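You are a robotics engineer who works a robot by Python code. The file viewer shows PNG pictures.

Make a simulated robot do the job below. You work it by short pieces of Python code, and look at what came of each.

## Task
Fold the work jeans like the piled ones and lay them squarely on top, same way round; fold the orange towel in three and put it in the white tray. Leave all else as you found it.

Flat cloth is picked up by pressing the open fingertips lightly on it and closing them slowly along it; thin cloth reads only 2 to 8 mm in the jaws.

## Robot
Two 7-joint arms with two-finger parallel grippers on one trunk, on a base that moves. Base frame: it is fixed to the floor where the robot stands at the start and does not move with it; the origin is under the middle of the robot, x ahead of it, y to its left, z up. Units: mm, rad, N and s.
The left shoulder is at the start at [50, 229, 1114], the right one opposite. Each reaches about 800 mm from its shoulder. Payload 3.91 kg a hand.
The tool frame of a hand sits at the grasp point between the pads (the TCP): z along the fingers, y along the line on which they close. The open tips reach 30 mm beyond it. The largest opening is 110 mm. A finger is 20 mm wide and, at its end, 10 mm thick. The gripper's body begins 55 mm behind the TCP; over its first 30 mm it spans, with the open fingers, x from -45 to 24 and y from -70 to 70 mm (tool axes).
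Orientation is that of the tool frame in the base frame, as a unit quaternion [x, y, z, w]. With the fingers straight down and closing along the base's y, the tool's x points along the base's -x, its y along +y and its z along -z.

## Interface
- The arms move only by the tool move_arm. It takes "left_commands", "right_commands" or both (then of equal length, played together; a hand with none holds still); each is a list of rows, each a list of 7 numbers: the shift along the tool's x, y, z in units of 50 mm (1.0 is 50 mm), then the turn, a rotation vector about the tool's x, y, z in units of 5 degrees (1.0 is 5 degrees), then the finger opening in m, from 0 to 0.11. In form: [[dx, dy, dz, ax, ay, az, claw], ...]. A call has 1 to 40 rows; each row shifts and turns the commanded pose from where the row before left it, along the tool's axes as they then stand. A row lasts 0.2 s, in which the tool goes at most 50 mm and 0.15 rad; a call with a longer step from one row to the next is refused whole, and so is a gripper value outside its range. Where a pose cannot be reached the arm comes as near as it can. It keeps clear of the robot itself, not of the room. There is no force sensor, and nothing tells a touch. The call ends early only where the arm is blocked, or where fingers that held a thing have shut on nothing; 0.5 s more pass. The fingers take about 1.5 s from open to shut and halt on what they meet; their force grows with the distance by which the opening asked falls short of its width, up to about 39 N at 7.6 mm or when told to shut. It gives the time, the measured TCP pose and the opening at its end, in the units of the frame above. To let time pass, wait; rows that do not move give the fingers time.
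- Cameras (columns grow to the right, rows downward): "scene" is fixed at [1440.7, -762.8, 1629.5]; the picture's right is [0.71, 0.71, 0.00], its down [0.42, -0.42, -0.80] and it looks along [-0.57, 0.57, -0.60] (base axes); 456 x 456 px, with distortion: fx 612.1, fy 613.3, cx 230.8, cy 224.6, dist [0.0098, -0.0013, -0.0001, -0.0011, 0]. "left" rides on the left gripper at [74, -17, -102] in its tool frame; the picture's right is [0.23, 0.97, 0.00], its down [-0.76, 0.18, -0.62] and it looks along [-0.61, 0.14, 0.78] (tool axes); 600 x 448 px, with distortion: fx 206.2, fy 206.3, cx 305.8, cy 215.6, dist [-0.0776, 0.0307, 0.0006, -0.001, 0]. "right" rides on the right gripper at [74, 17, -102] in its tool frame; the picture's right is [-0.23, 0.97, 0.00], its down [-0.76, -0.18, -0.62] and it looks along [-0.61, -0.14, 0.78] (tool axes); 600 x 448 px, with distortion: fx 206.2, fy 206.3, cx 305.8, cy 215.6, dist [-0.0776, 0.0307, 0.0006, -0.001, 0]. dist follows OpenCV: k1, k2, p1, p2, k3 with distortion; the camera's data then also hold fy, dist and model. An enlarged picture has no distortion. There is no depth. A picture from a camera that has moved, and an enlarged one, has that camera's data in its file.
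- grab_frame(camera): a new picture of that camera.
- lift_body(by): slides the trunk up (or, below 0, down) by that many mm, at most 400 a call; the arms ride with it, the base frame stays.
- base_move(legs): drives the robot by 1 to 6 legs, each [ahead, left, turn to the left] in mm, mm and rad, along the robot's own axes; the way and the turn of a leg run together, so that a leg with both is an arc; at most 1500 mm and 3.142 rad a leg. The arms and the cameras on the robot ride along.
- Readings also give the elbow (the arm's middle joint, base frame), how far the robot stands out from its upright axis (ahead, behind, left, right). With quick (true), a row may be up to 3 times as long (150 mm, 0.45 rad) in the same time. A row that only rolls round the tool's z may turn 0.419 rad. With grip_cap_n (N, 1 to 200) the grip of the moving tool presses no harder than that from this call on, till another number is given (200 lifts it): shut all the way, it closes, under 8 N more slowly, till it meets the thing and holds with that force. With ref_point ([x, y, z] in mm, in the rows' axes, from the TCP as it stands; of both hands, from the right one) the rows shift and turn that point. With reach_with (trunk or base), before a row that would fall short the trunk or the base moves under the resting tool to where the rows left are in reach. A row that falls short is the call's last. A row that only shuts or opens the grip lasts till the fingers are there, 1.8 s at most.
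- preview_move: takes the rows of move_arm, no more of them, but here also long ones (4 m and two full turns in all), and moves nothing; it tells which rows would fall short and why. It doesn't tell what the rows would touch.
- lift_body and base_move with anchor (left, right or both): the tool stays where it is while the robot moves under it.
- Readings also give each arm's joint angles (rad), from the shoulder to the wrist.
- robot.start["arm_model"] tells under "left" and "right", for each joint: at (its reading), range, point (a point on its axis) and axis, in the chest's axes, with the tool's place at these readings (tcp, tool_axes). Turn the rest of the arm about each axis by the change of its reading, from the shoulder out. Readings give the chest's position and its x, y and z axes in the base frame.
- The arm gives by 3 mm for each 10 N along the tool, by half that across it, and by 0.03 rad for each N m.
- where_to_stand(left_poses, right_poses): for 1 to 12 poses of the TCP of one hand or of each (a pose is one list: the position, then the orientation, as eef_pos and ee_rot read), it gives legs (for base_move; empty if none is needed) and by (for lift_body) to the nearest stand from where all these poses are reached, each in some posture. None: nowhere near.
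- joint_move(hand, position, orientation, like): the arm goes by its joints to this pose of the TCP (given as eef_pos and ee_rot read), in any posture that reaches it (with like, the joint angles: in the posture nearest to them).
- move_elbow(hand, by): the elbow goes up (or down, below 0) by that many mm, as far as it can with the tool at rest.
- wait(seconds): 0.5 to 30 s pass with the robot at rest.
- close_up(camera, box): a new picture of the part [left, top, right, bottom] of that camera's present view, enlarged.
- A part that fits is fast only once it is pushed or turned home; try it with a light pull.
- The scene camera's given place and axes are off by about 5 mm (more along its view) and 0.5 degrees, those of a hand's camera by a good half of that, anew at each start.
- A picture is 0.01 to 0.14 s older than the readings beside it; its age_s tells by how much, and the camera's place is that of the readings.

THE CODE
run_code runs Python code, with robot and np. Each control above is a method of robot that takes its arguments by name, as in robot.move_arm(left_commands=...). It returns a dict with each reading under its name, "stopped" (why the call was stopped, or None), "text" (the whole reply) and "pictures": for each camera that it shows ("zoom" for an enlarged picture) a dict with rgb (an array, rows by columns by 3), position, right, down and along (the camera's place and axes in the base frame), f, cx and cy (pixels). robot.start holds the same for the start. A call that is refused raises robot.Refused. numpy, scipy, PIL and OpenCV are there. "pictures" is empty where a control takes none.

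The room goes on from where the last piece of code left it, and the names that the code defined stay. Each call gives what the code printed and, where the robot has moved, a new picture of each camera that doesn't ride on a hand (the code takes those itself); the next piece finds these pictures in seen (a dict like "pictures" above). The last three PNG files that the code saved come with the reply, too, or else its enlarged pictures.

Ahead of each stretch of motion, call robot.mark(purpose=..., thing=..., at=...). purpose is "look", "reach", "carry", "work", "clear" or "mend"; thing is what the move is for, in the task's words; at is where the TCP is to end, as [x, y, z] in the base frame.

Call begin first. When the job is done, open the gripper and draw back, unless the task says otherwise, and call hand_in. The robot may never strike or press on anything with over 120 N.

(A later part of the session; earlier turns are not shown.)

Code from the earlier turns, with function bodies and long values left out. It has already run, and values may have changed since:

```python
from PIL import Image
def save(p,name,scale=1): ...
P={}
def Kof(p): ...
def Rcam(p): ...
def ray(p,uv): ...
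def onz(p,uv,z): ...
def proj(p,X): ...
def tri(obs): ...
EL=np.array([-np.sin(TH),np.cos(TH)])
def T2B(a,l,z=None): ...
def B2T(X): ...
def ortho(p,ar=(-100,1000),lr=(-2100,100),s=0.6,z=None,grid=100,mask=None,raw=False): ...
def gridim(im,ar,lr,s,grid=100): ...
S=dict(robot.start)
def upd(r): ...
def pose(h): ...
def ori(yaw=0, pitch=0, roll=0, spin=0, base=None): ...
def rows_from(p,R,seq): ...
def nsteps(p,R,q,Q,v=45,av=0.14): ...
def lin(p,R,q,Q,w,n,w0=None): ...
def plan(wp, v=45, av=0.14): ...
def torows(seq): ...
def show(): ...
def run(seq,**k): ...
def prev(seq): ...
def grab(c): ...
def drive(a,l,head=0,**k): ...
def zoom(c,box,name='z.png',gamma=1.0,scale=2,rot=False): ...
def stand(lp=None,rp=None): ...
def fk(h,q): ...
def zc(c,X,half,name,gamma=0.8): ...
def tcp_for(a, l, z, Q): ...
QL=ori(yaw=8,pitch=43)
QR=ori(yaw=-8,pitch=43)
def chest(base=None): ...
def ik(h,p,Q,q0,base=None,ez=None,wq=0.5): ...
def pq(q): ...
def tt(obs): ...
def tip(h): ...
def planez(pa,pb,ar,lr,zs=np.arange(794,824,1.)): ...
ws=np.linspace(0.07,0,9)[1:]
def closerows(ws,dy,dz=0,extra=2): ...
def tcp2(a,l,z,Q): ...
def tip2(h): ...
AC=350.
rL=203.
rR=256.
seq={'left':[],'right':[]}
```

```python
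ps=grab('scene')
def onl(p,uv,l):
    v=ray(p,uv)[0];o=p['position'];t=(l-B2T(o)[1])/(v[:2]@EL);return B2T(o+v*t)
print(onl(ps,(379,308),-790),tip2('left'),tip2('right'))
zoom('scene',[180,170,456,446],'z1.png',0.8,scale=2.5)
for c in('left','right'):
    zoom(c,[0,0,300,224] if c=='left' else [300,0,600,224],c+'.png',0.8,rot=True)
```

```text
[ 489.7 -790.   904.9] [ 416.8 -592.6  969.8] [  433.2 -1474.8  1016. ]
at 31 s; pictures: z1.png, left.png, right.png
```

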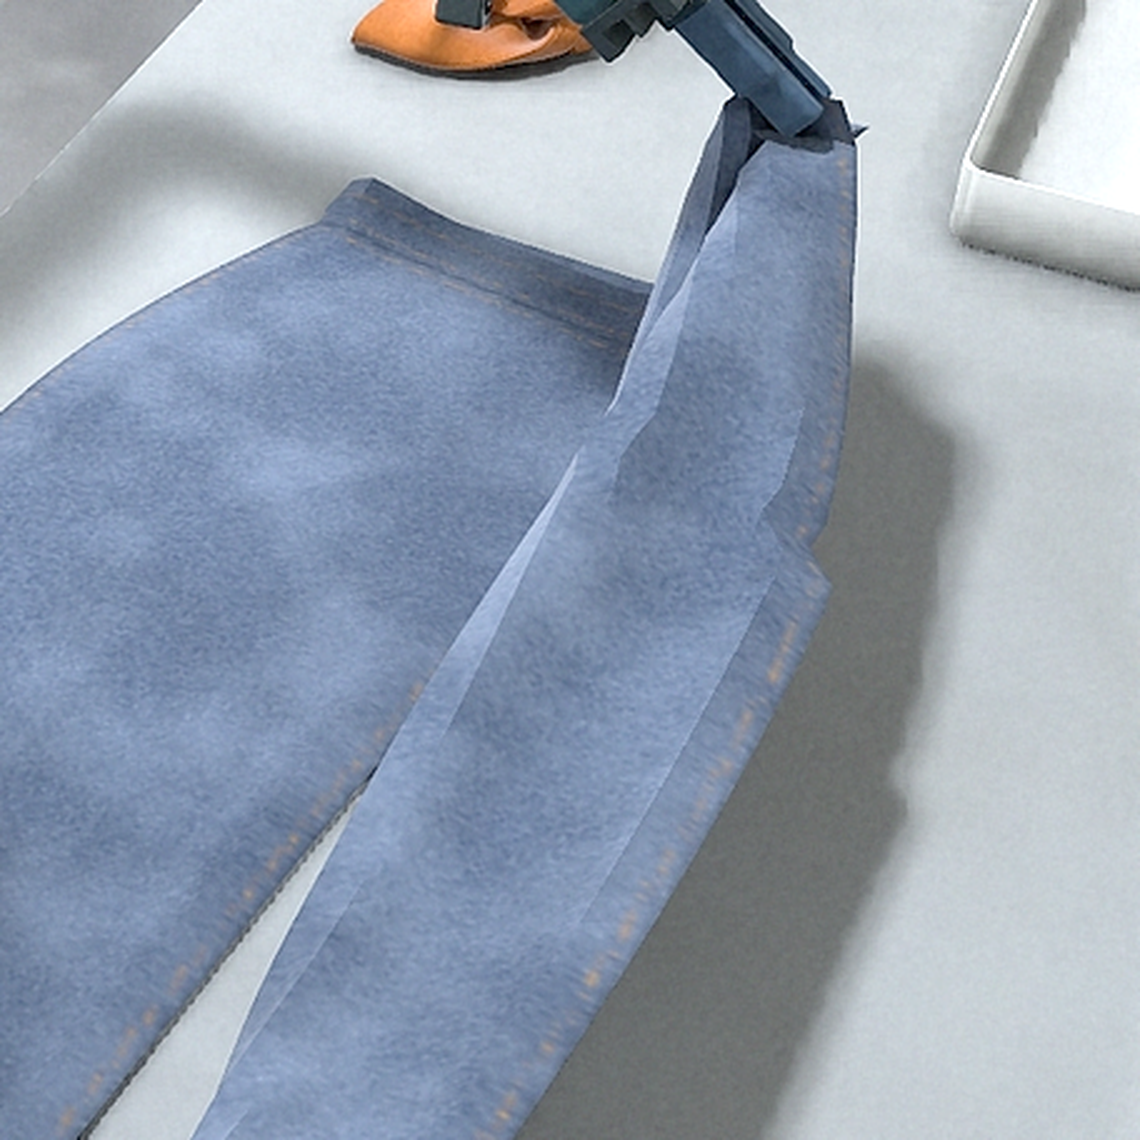

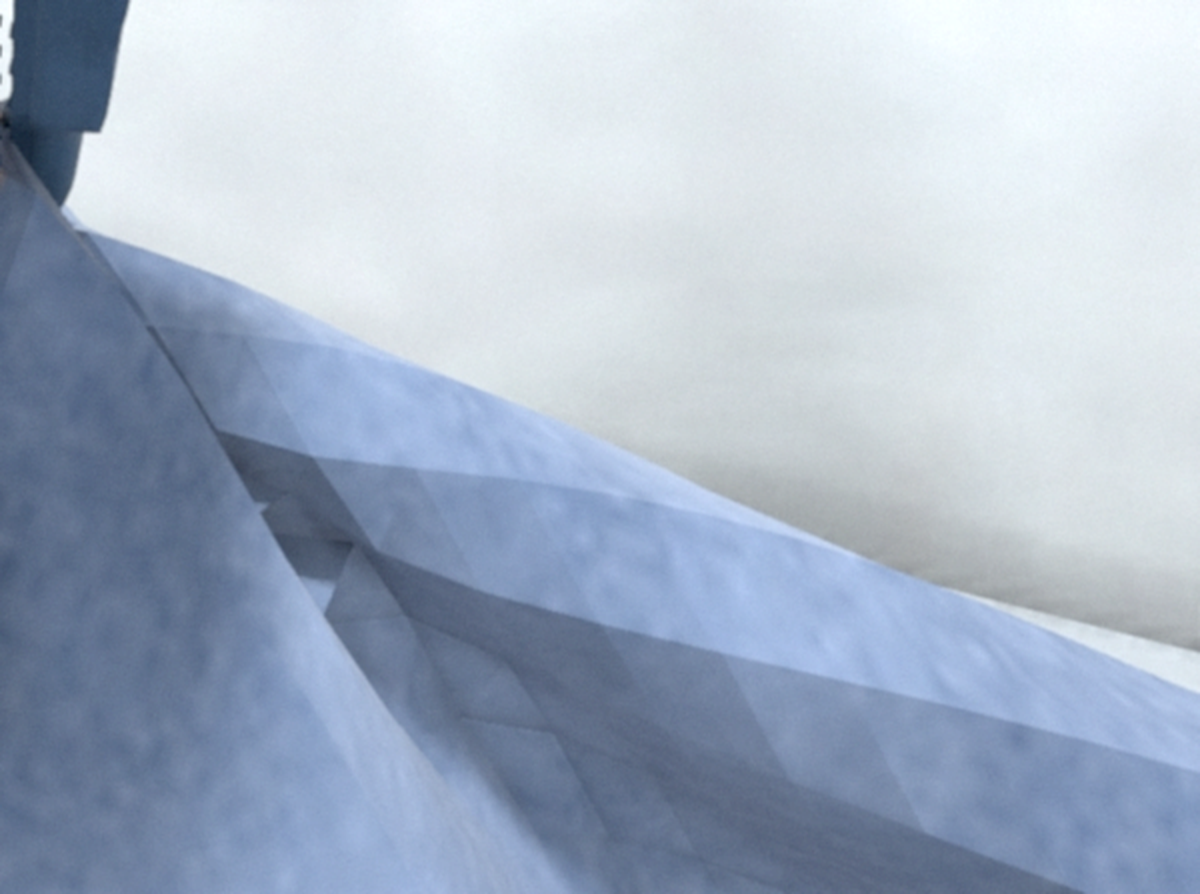

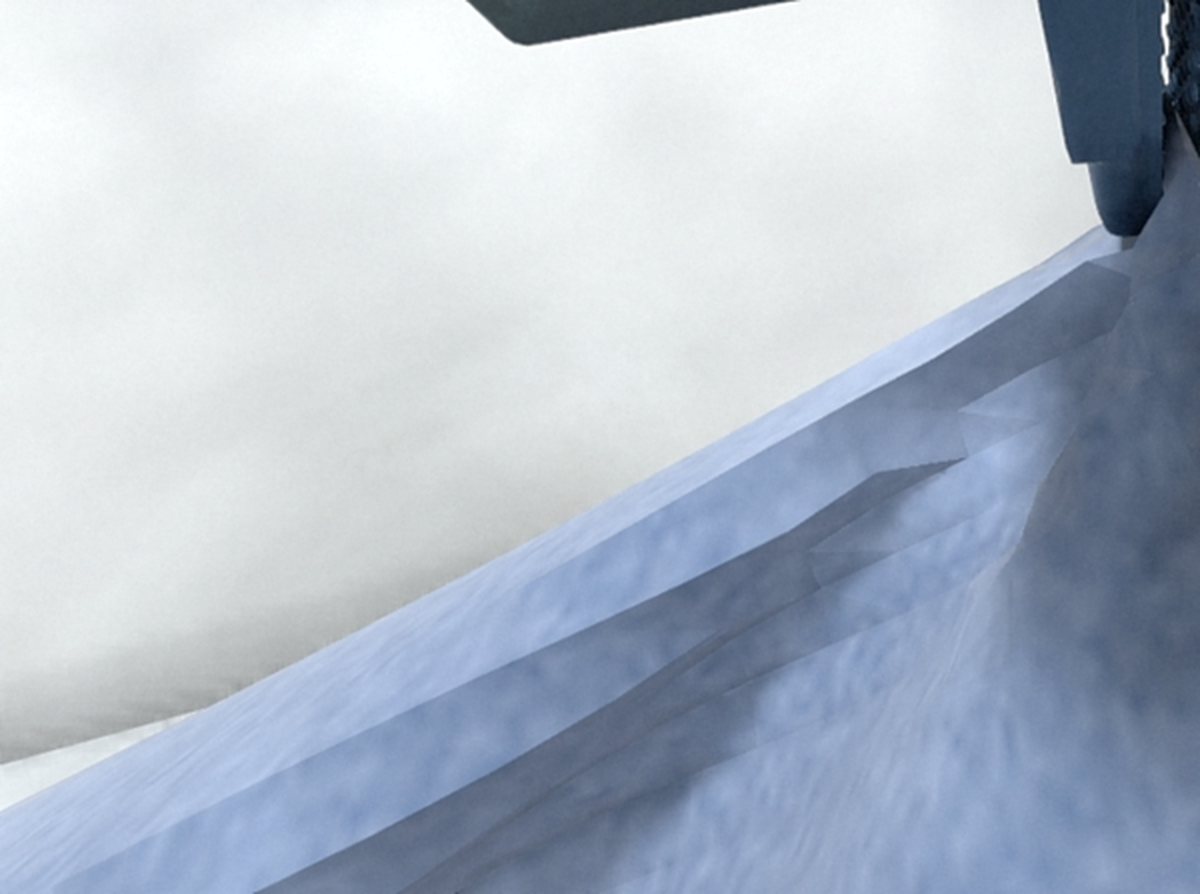

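```python
CMD={}
def start(h): return CMD.get(h) or pose(h)
def plan(wp,v=45,av=0.14):
    hs=list(wp);cur={h:start(h) for h in hs};seq={h:[] for h in hs}
    for i in range(len(wp[hs[0]])):
        n=max(nsteps(*cur[h],wp[h][i][0],wp[h][i][1],wp[h][i][3] if len(wp[h][i])>3 else v,av) for h in hs)
        for h in hs:
            q,Q,w=wp[h][i][:3];seq[h]+=lin(*cur[h],q,Q,w,n);cur[h]=(np.array(q,float),Q)
    return seq
def torows(seq): return {h+'_commands':rows_from(*start(h),s) for h,s in seq.items()}
def run(seq,**k):
    rows=torows(seq);n=len(next(iter(rows.values())))
    assert n<=40,n
    r=upd(robot.move_arm(**rows,**k))
    if r['stopped']: print('STOP',r['text']);CMD.clear()
    else:
        for h in seq:
            CMD[h]=(np.array(seq[h][-1][0],float),seq[h][-1][1]);e=B2T(pose(h)[0])-B2T(CMD[h][0]);er=np.degrees((CMD[h][1].inv()*pose(h)[1]).as_rotvec())
            print(h,'err',e,er,'w',S[h+'_width'])
    return r
_drive=drive
def drive(*a,**k):
    CMD.clear();return _drive(*a,**k)
def views(cs=('left','right')):
    for c in cs:
        P[c]=grab(c);Image.fromarray(P[c]['rgb'][::-1,::-1]).resize((1200,896),Image.LANCZOS).save(c+'.png')
drive(-303,-1079.5,0.1);show();print(tip2('left'),tip2('right'))
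zoom('scene',[100,130,426,456],'z1.png',0.8,scale=2.5);views()
```

```text
left T [ 231.  -589.7  996.7] w 4.6 zaxis [0.78, -0.0, -0.63] q [0.857, 1.459, -0.791, 1.71, 1.276, -0.784, 0.302] elbow [-213.2 -545.6 1094.1]
right T [  251.4 -1473.3  1042.6] w 4.1 zaxis [0.78, 0.01, -0.62] q [1.244, 1.316, -1.045, 1.862, 1.08, -1.016, 0.611] elbow [ -160.2 -1605.3  1094. ]
base T [ -307.2 -1082.6  1114.9] head 0.3 out [580.0, 300.0, 590.0, 590.0] t 32.6 stopped None
[ 248.  -589.8  970. ] [  268.7 -1472.9  1016.1]
at 36 s; pictures: scene, z1.png, left.png, right.png
```

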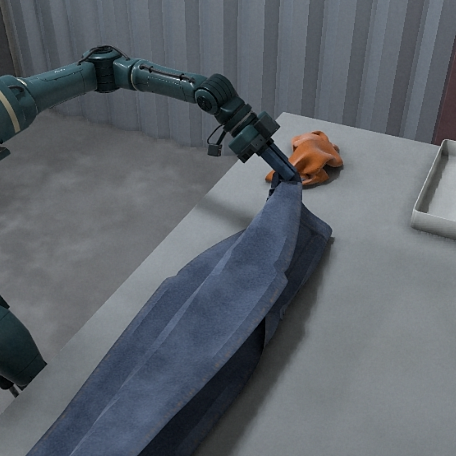

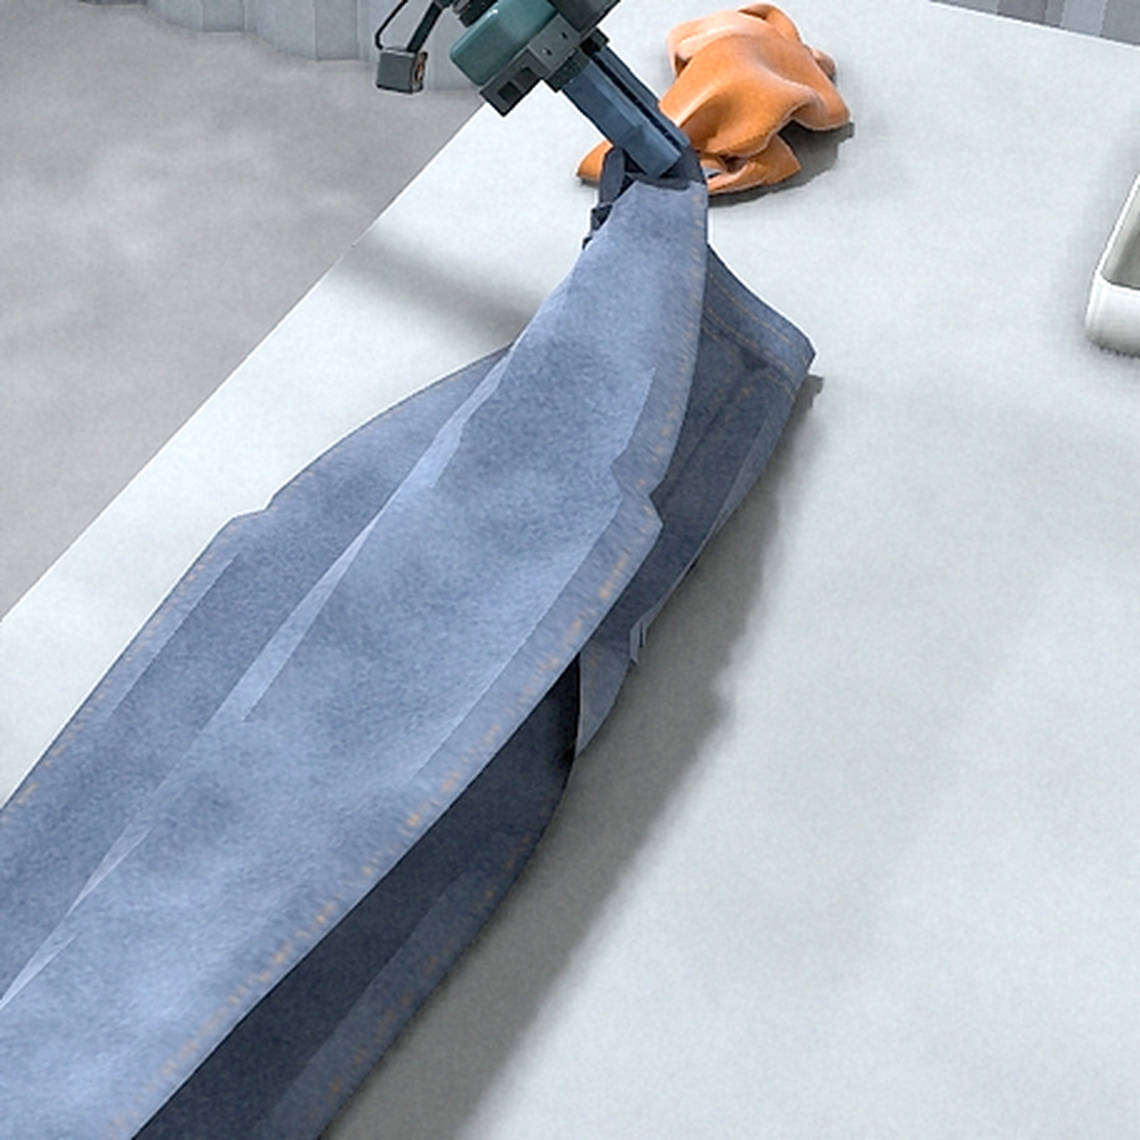

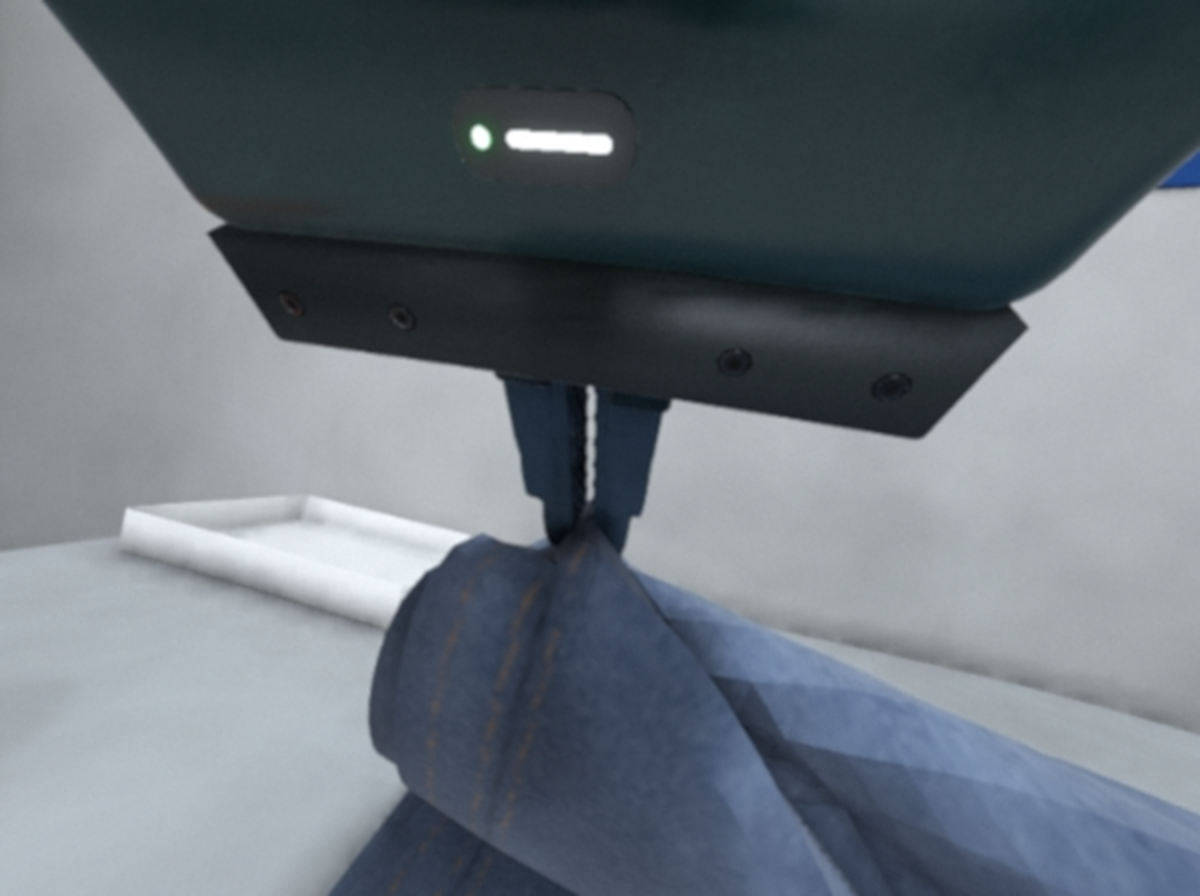

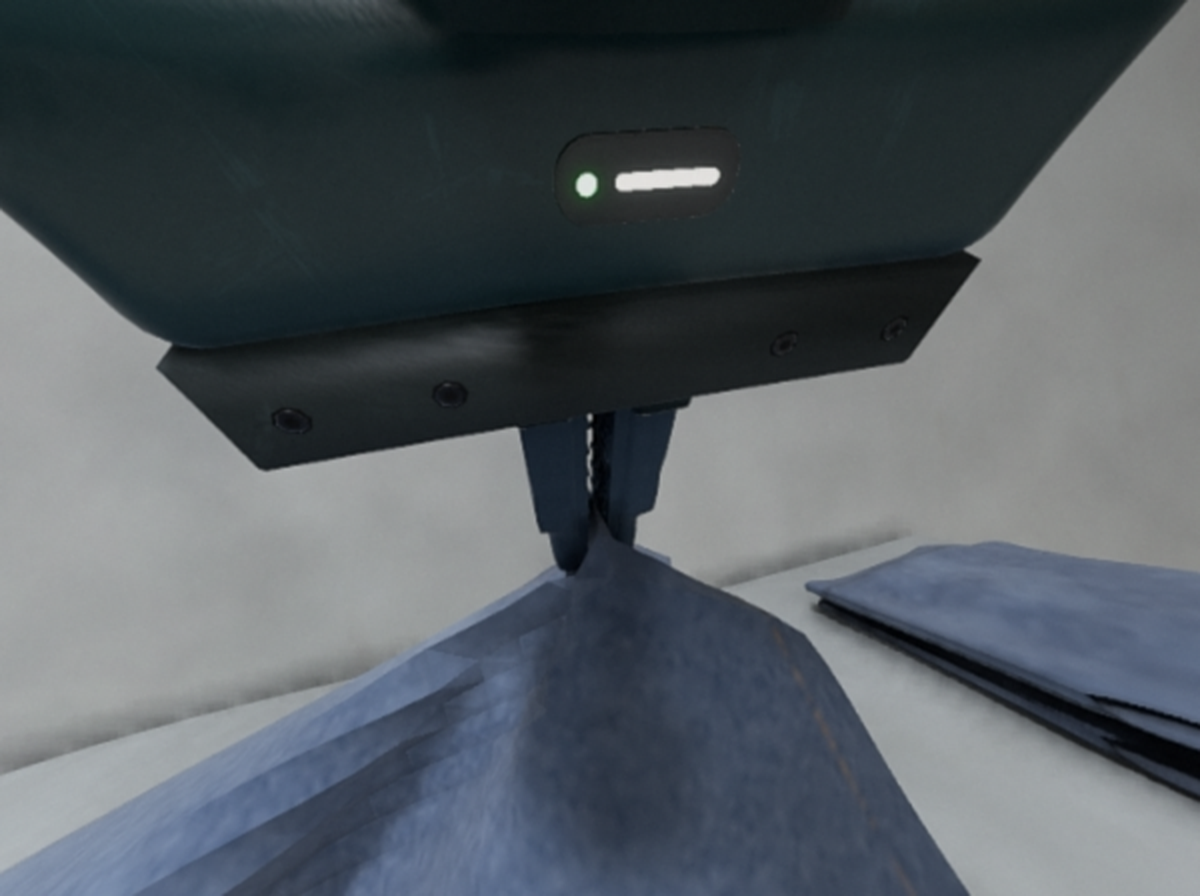

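```python
Q=ori(pitch=100)
seq=plan({'left':[(tcp2(200,-586,935,Q),Q,0)],'right':[(tcp2(160,-1478,955,Q),Q,0)]},av=0.12)
r=prev(seq)
if 'every row' in r['text']:
    run(seq);show()
    zoom('scene',[100,130,426,456],'z1.png',0.8,scale=2.5);views()
```

```text
every row is in reach
left err [-1.  -0.8 -0.4] [ 0.2 -0.1 -0. ] w 4.6
right err [-0.2  0.4 -0.3] [-0.2 -0.  -0.1] w 4.1
left T [ 167.7 -586.8  939.2] w 4.6 zaxis [0.98, -0.0, 0.18] q [0.983, 1.567, -1.7, 1.784, -1.41, -0.911, 2.876] elbow [-243.8 -542.3 1101. ]
right T [  128.5 -1477.6   959.3] w 4.1 zaxis [0.98, 0.0, 0.17] q [0.754, 1.613, -1.522, 2.171, -1.197, -1.052, 2.48] elbow [ -247.8 -1621.1  1111.1]
base T [ -308.2 -1082.3  1114.9] head 0.3 out [510.0, 300.0, 590.0, 600.0] t 39.9 stopped None
at 41 s; pictures: scene, z1.png, left.png, right.png
```

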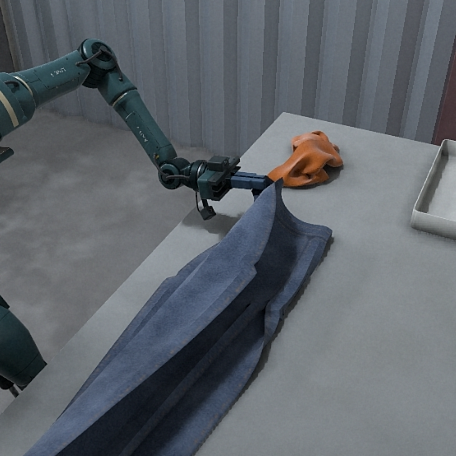

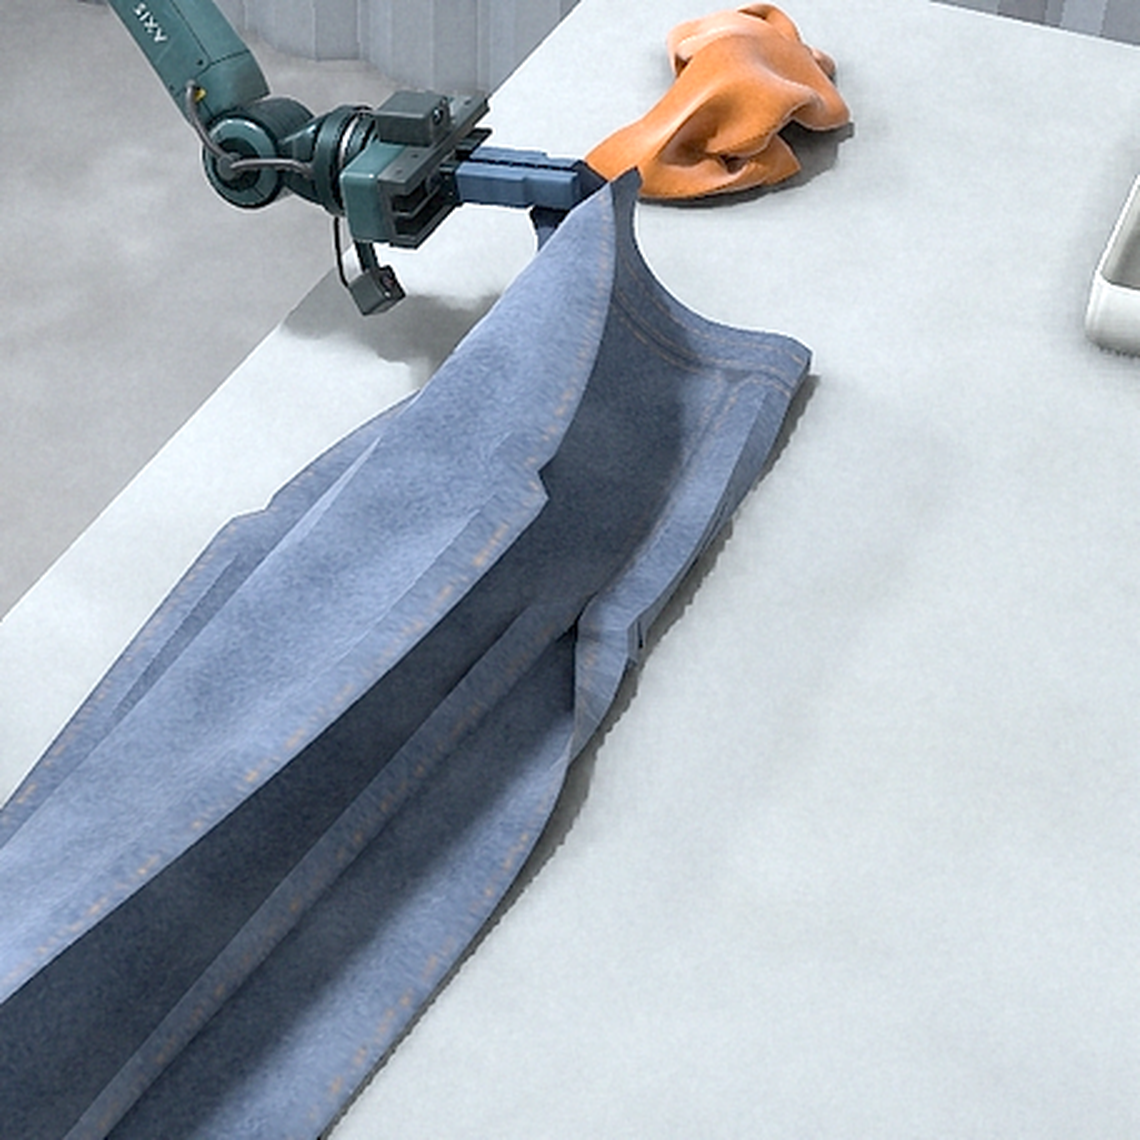

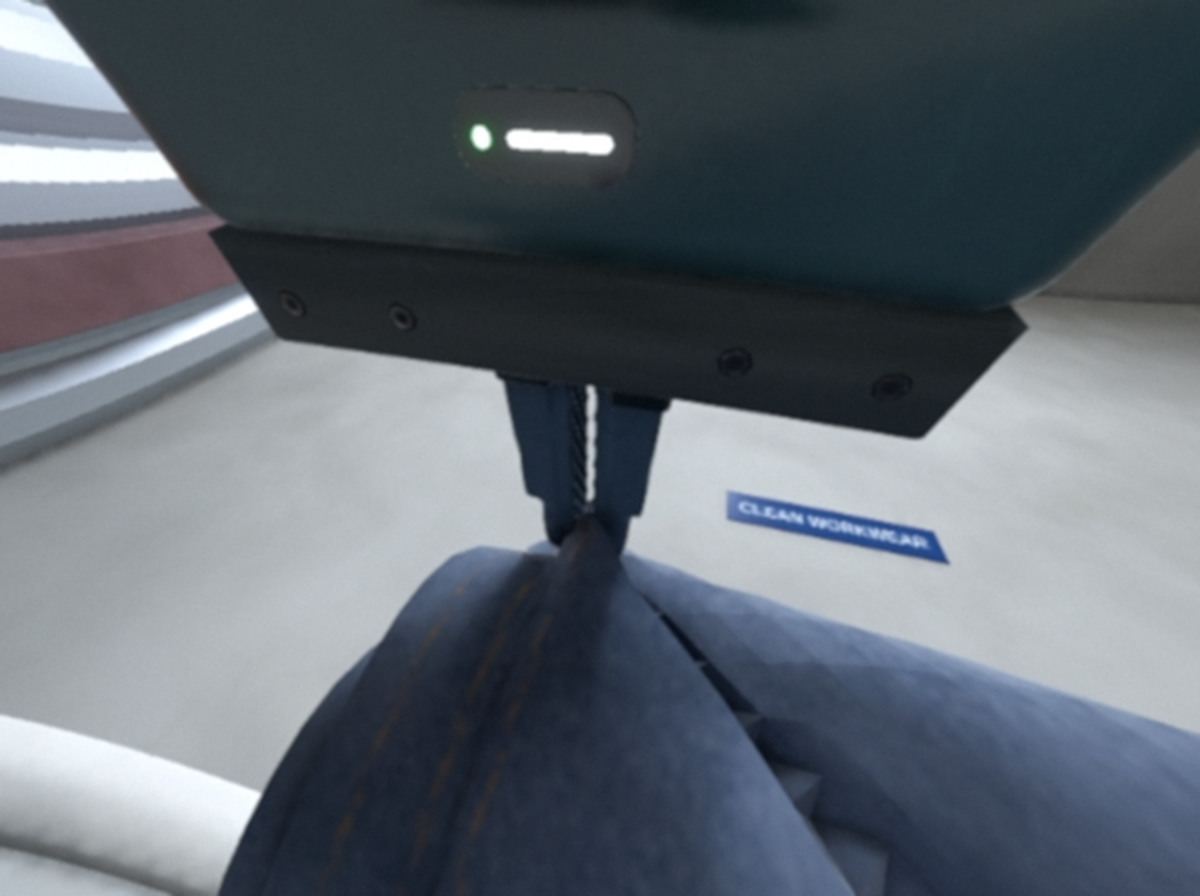

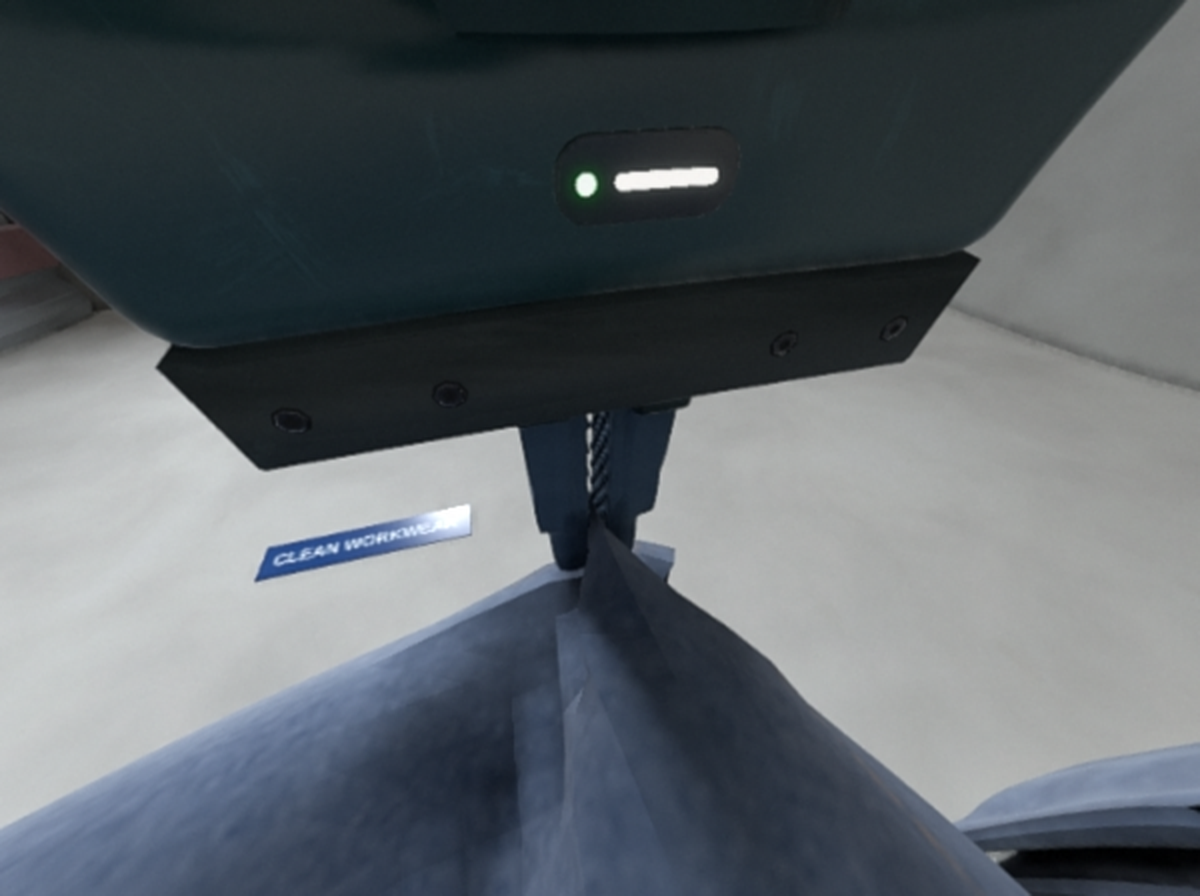

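```python
Q=ori(pitch=95)
seq=plan({'left':[(tcp2(160,-584,905,Q),Q,0)],'right':[(tcp2(100,-1480,895,Q),Q,0)]},v=25)
r=prev(seq)
if 'every row' in r['text']:
    run(seq);show()
    zoom('scene',[60,130,386,456],'z1.png',0.8,scale=2.5)
    ortho(grab('scene'),ar=(0,500),lr=(-1250,-400),s=1.4,z=812).save('o0.png');views(['right'])
```

```text
every row is in reach
left err [-1.  -1.  -0.2] [ 0.2 -0.   0.1] w 4.6
right err [-0.6  0.7  0.1] [ 0.  -0.3  0. ] w 4.1
left T [ 128.2 -585.   912.1] w 4.6 zaxis [1.0, -0.0, 0.09] q [0.918, 1.642, -1.744, 1.854, -1.431, -0.925, 2.88] elbow [-263.7 -542.1 1113.9]
right T [   68.6 -1479.3   902.4] w 4.1 zaxis [1.0, -0.0, 0.09] q [0.609, 1.634, -1.649, 2.189, -1.326, -1.201, 2.538] elbow [ -255.  -1620.9  1114. ]
base T [ -308.2 -1082.3  1114.9] head 0.3 out [470.0, 300.0, 590.0, 600.0] t 42.2 stopped None
at 43 s; pictures: scene, z1.png, o0.png, right.png
```

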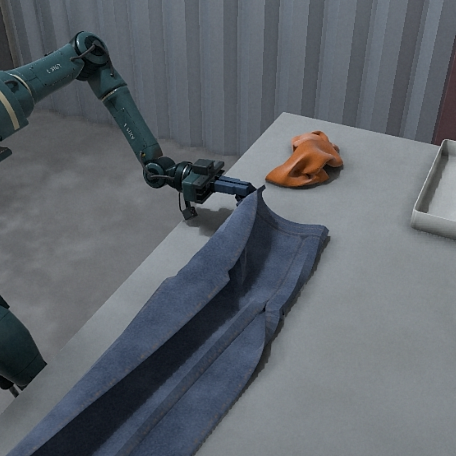

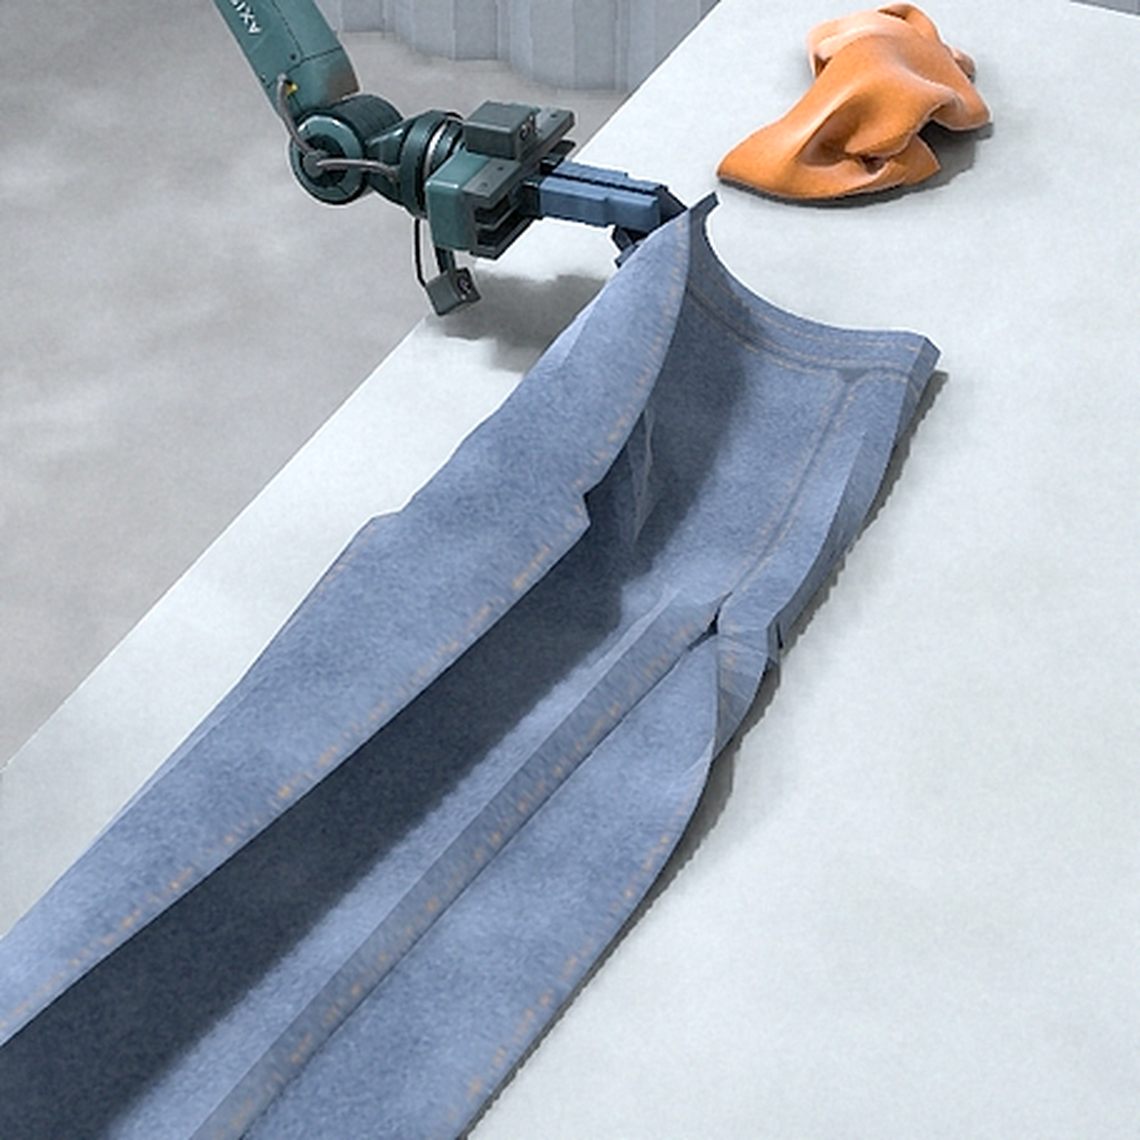

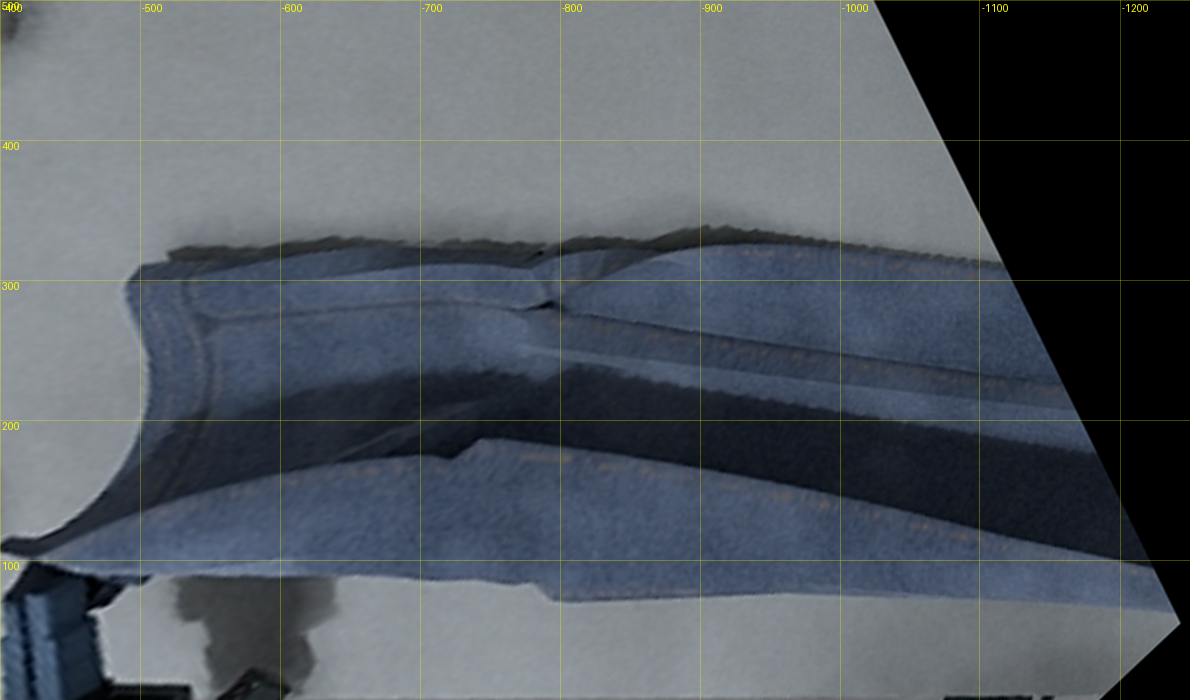

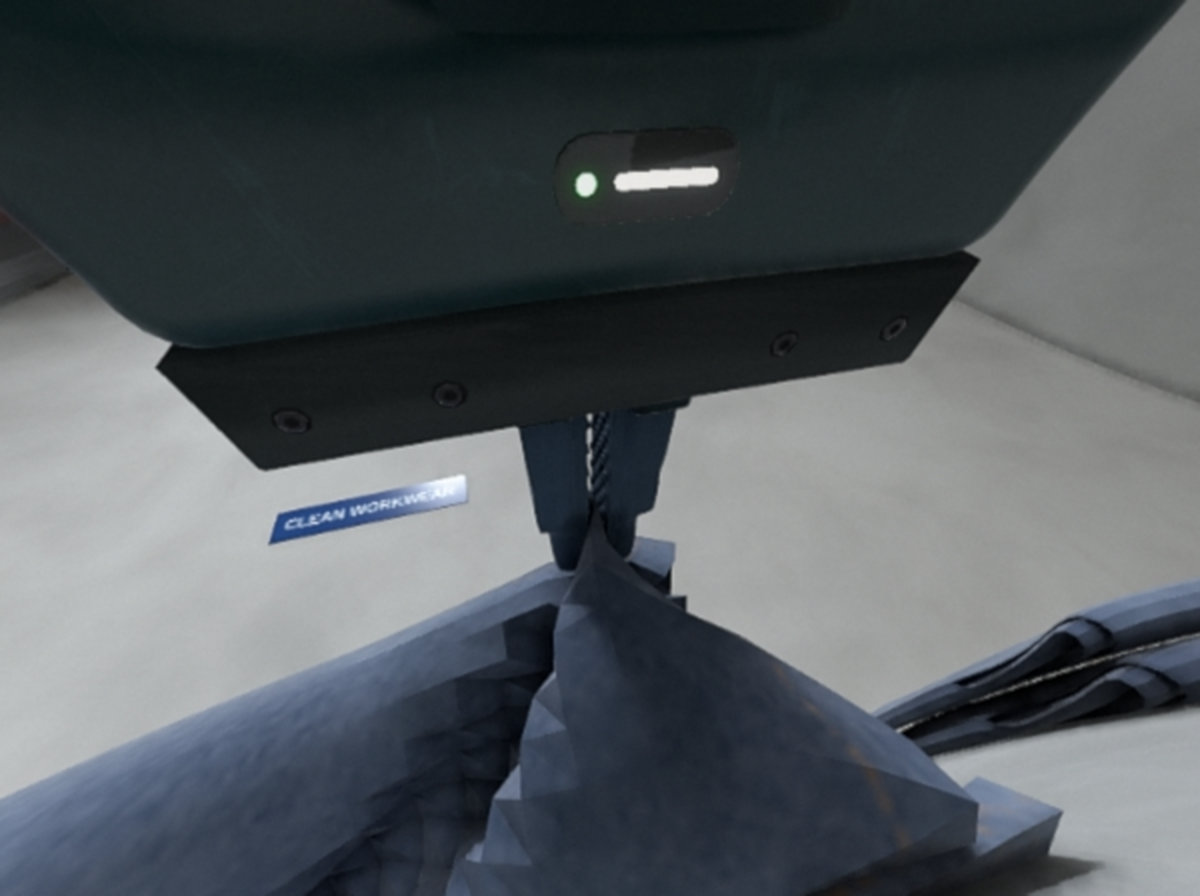

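```python
zoom('right',[0,20,180,155],'z2.png',0.55,rot=True)
Q=ori(pitch=95);Q2=ori(pitch=90)
robot.mark(purpose='mend',thing='work jeans, lay the far leg shorter',at=tcp2(182,-1480,895,Q).tolist())
seq=plan({'left':[(tcp2(250,-586,965,Q2),Q2,0),(tcp2(335,-586,985,Q2),Q2,0),(tcp2(280,-585,945,Q),Q,0,25),(tcp2(226,-584,903,Q),Q,0,20)],
 'right':[(tcp2(220,-1478,990,Q2),Q2,0),(tcp2(320,-1478,1025,Q2),Q2,0),(tcp2(262,-1479,970,Q),Q,0,25),(tcp2(182,-1480,897,Q),Q,0,20)]},v=40)
r=prev(seq)
if 'every row' in r['text']:
    run(seq);show()
    zoom('scene',[60,130,386,456],'z1.png',0.8,scale=2.5)
    ortho(grab('scene'),ar=(0,500),lr=(-1250,-400),s=1.4,z=812).save('o0.png')
```

```text
every row is in reach
left err [-0.8  0.1 -0.1] [ 0.1 -0.   0.1] w 4.6
right err [2.4 0.4 4.7] [-0.  -0.1  0.1] w 4.1
left T [ 194.5 -583.9  910.2] w 4.6 zaxis [1.0, -0.0, 0.09] q [0.929, 1.484, -1.628, 1.682, -1.382, -0.806, 2.869] elbow [-222.7 -545.3 1086. ]
right T [  153.6 -1479.6   909. ] w 4.1 zaxis [1.0, 0.0, 0.09] q [0.614, 1.491, -1.401, 2.03, -1.171, -0.986, 2.477] elbow [ -225.7 -1617.9  1080. ]
base T [ -308.1 -1082.4  1114.8] head 0.3 out [540.0, 300.0, 590.0, 600.0] t 46.5 stopped None
at 47 s; pictures: scene, z2.png, z1.png, o0.png
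```

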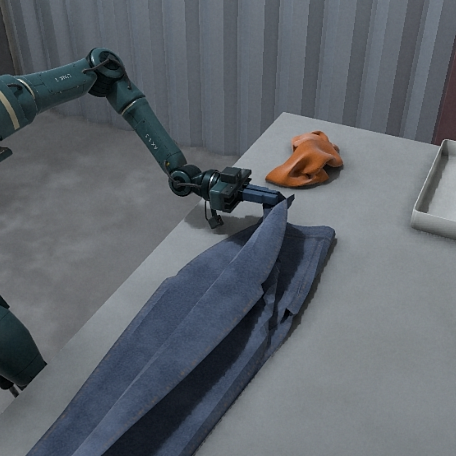

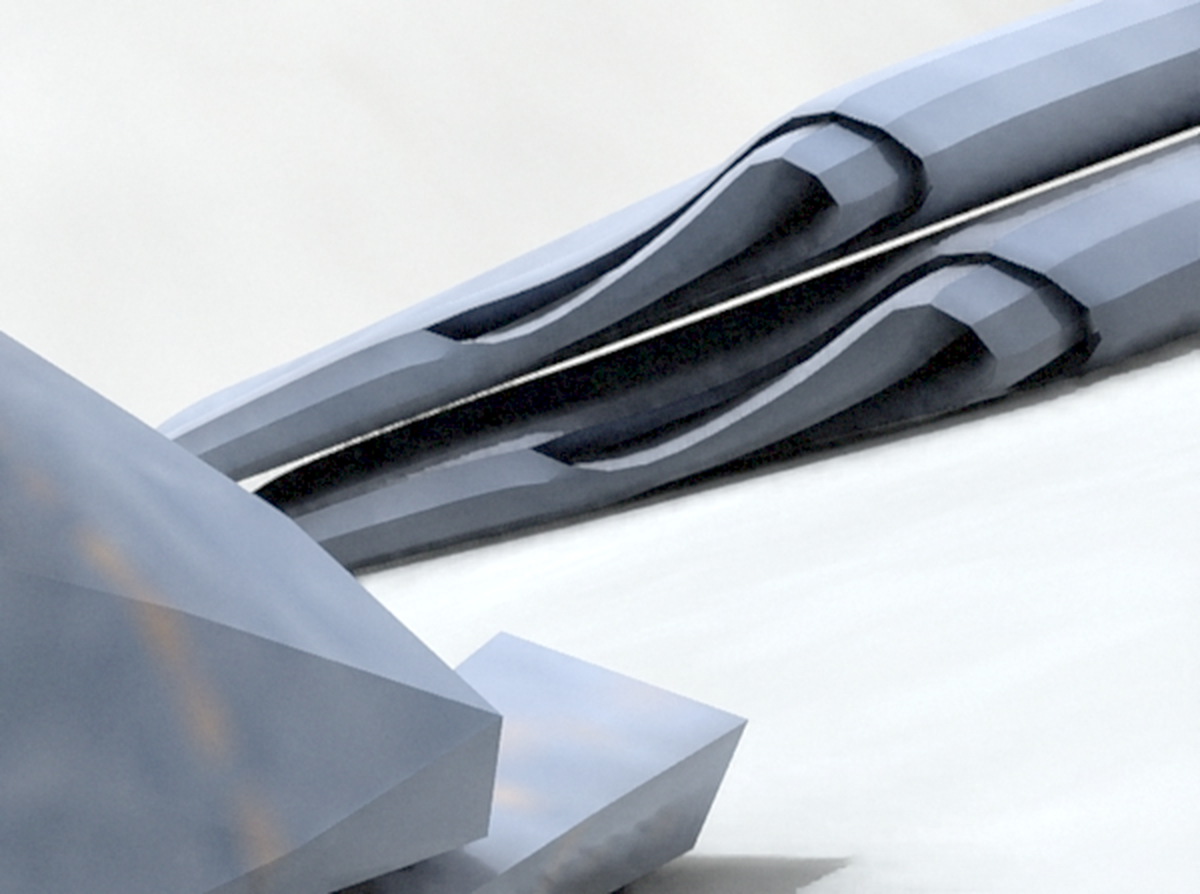

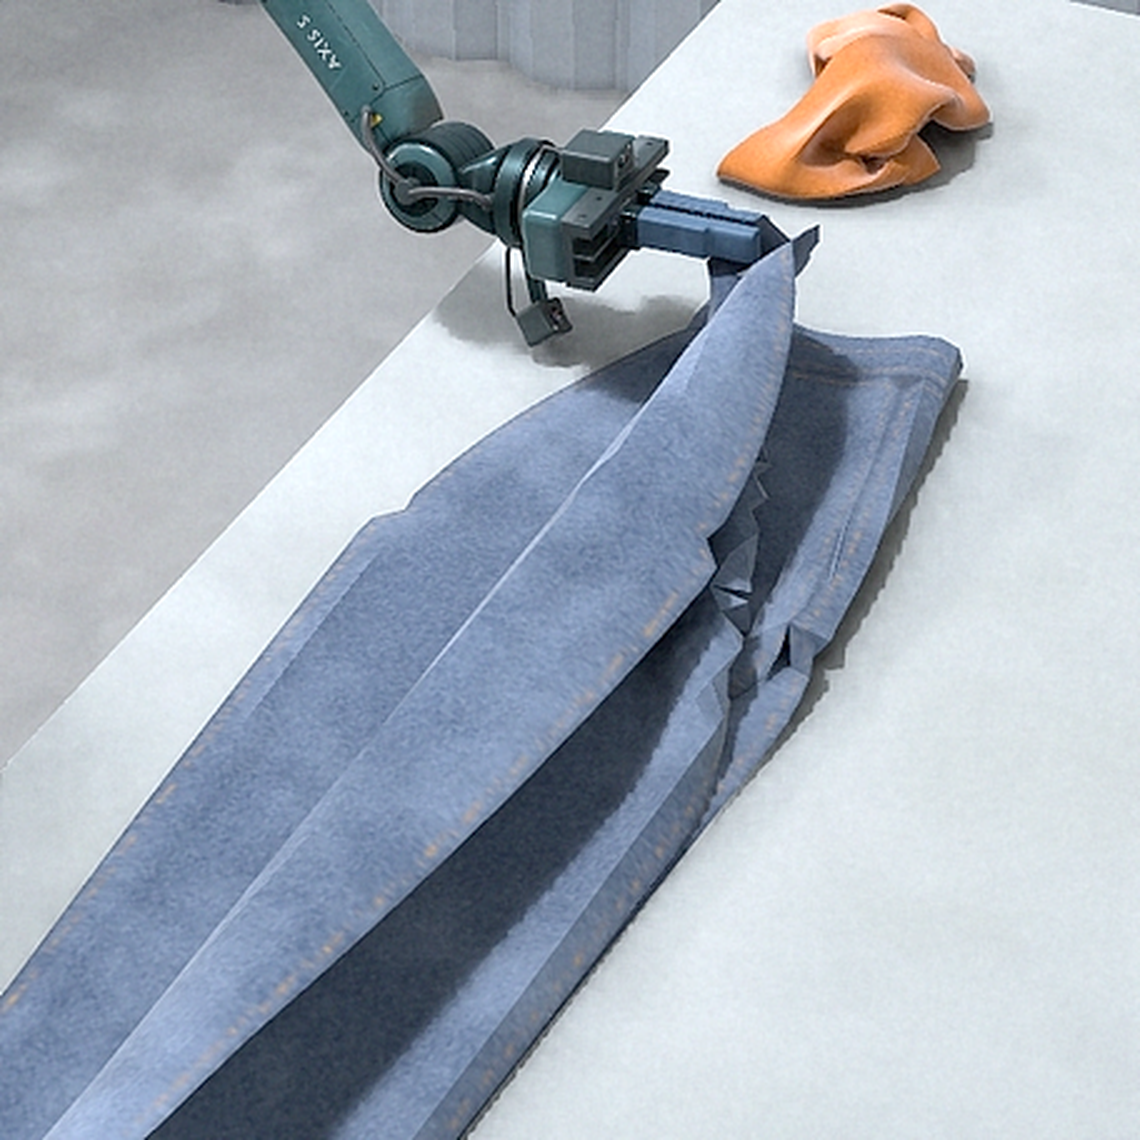

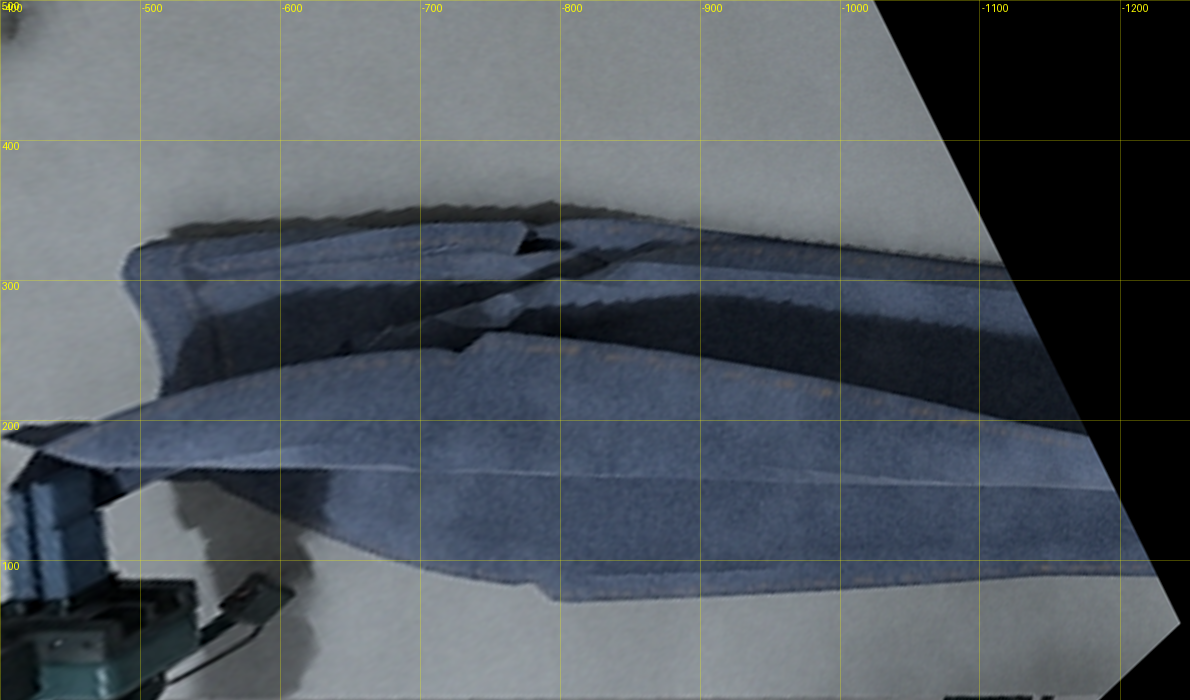

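```python
robot.mark(purpose='clear',thing='work jeans',at=tcp2(90,-1490,960,Q).tolist())
Q3=ori(pitch=70)
seq=plan({'left':[(tcp2(222,-580,903,Q),Q,0.05,1.5),(tcp2(130,-575,915,Q),Q,0.07,25),(tcp2(110,-590,980,Q3),Q3,0.07)],
 'right':[(tcp2(178,-1484,899,Q),Q,0.05,1.5),(tcp2(80,-1490,910,Q),Q,0.07,25),(tcp2(90,-1480,980,Q3),Q3,0.07)]},v=40)
r=prev(seq)
if 'every row' in r['text']:
    run(seq);show()
    zoom('scene',[20,130,346,456],'z1.png',0.8,scale=2.5)
    ortho(grab('scene'),ar=(0,500),lr=(-1250,-400),s=1.4,z=812).save('o0.png');views(['right'])
```

```text
every row is in reach
left err [-1.   0.7  0. ] [-0.   0.1 -0.1] w 70.2
right err [-0.2  0.4 -0.4] [ 0.1  0.2 -0. ] w 69.9
left T [  84.2 -589.3  999.7] w 70.2 zaxis [0.94, 0.0, -0.34] q [0.766, 2.1, -1.257, 2.196, -0.901, -0.227, 2.618] elbow [-352.1 -575.4 1220. ]
right T [   65.1 -1479.6   999.3] w 69.9 zaxis [0.94, -0.0, -0.34] q [0.52, 2.155, -1.091, 2.515, -0.539, -0.564, 2.313] elbow [ -323.7 -1579.5  1254.9]
base T [ -308.2 -1082.3  1114.5] head 0.3 out [430.0, 300.0, 570.0, 560.0] t 50.1 stopped None
at 50 s; pictures: scene, z1.png, o0.png, right.png
```

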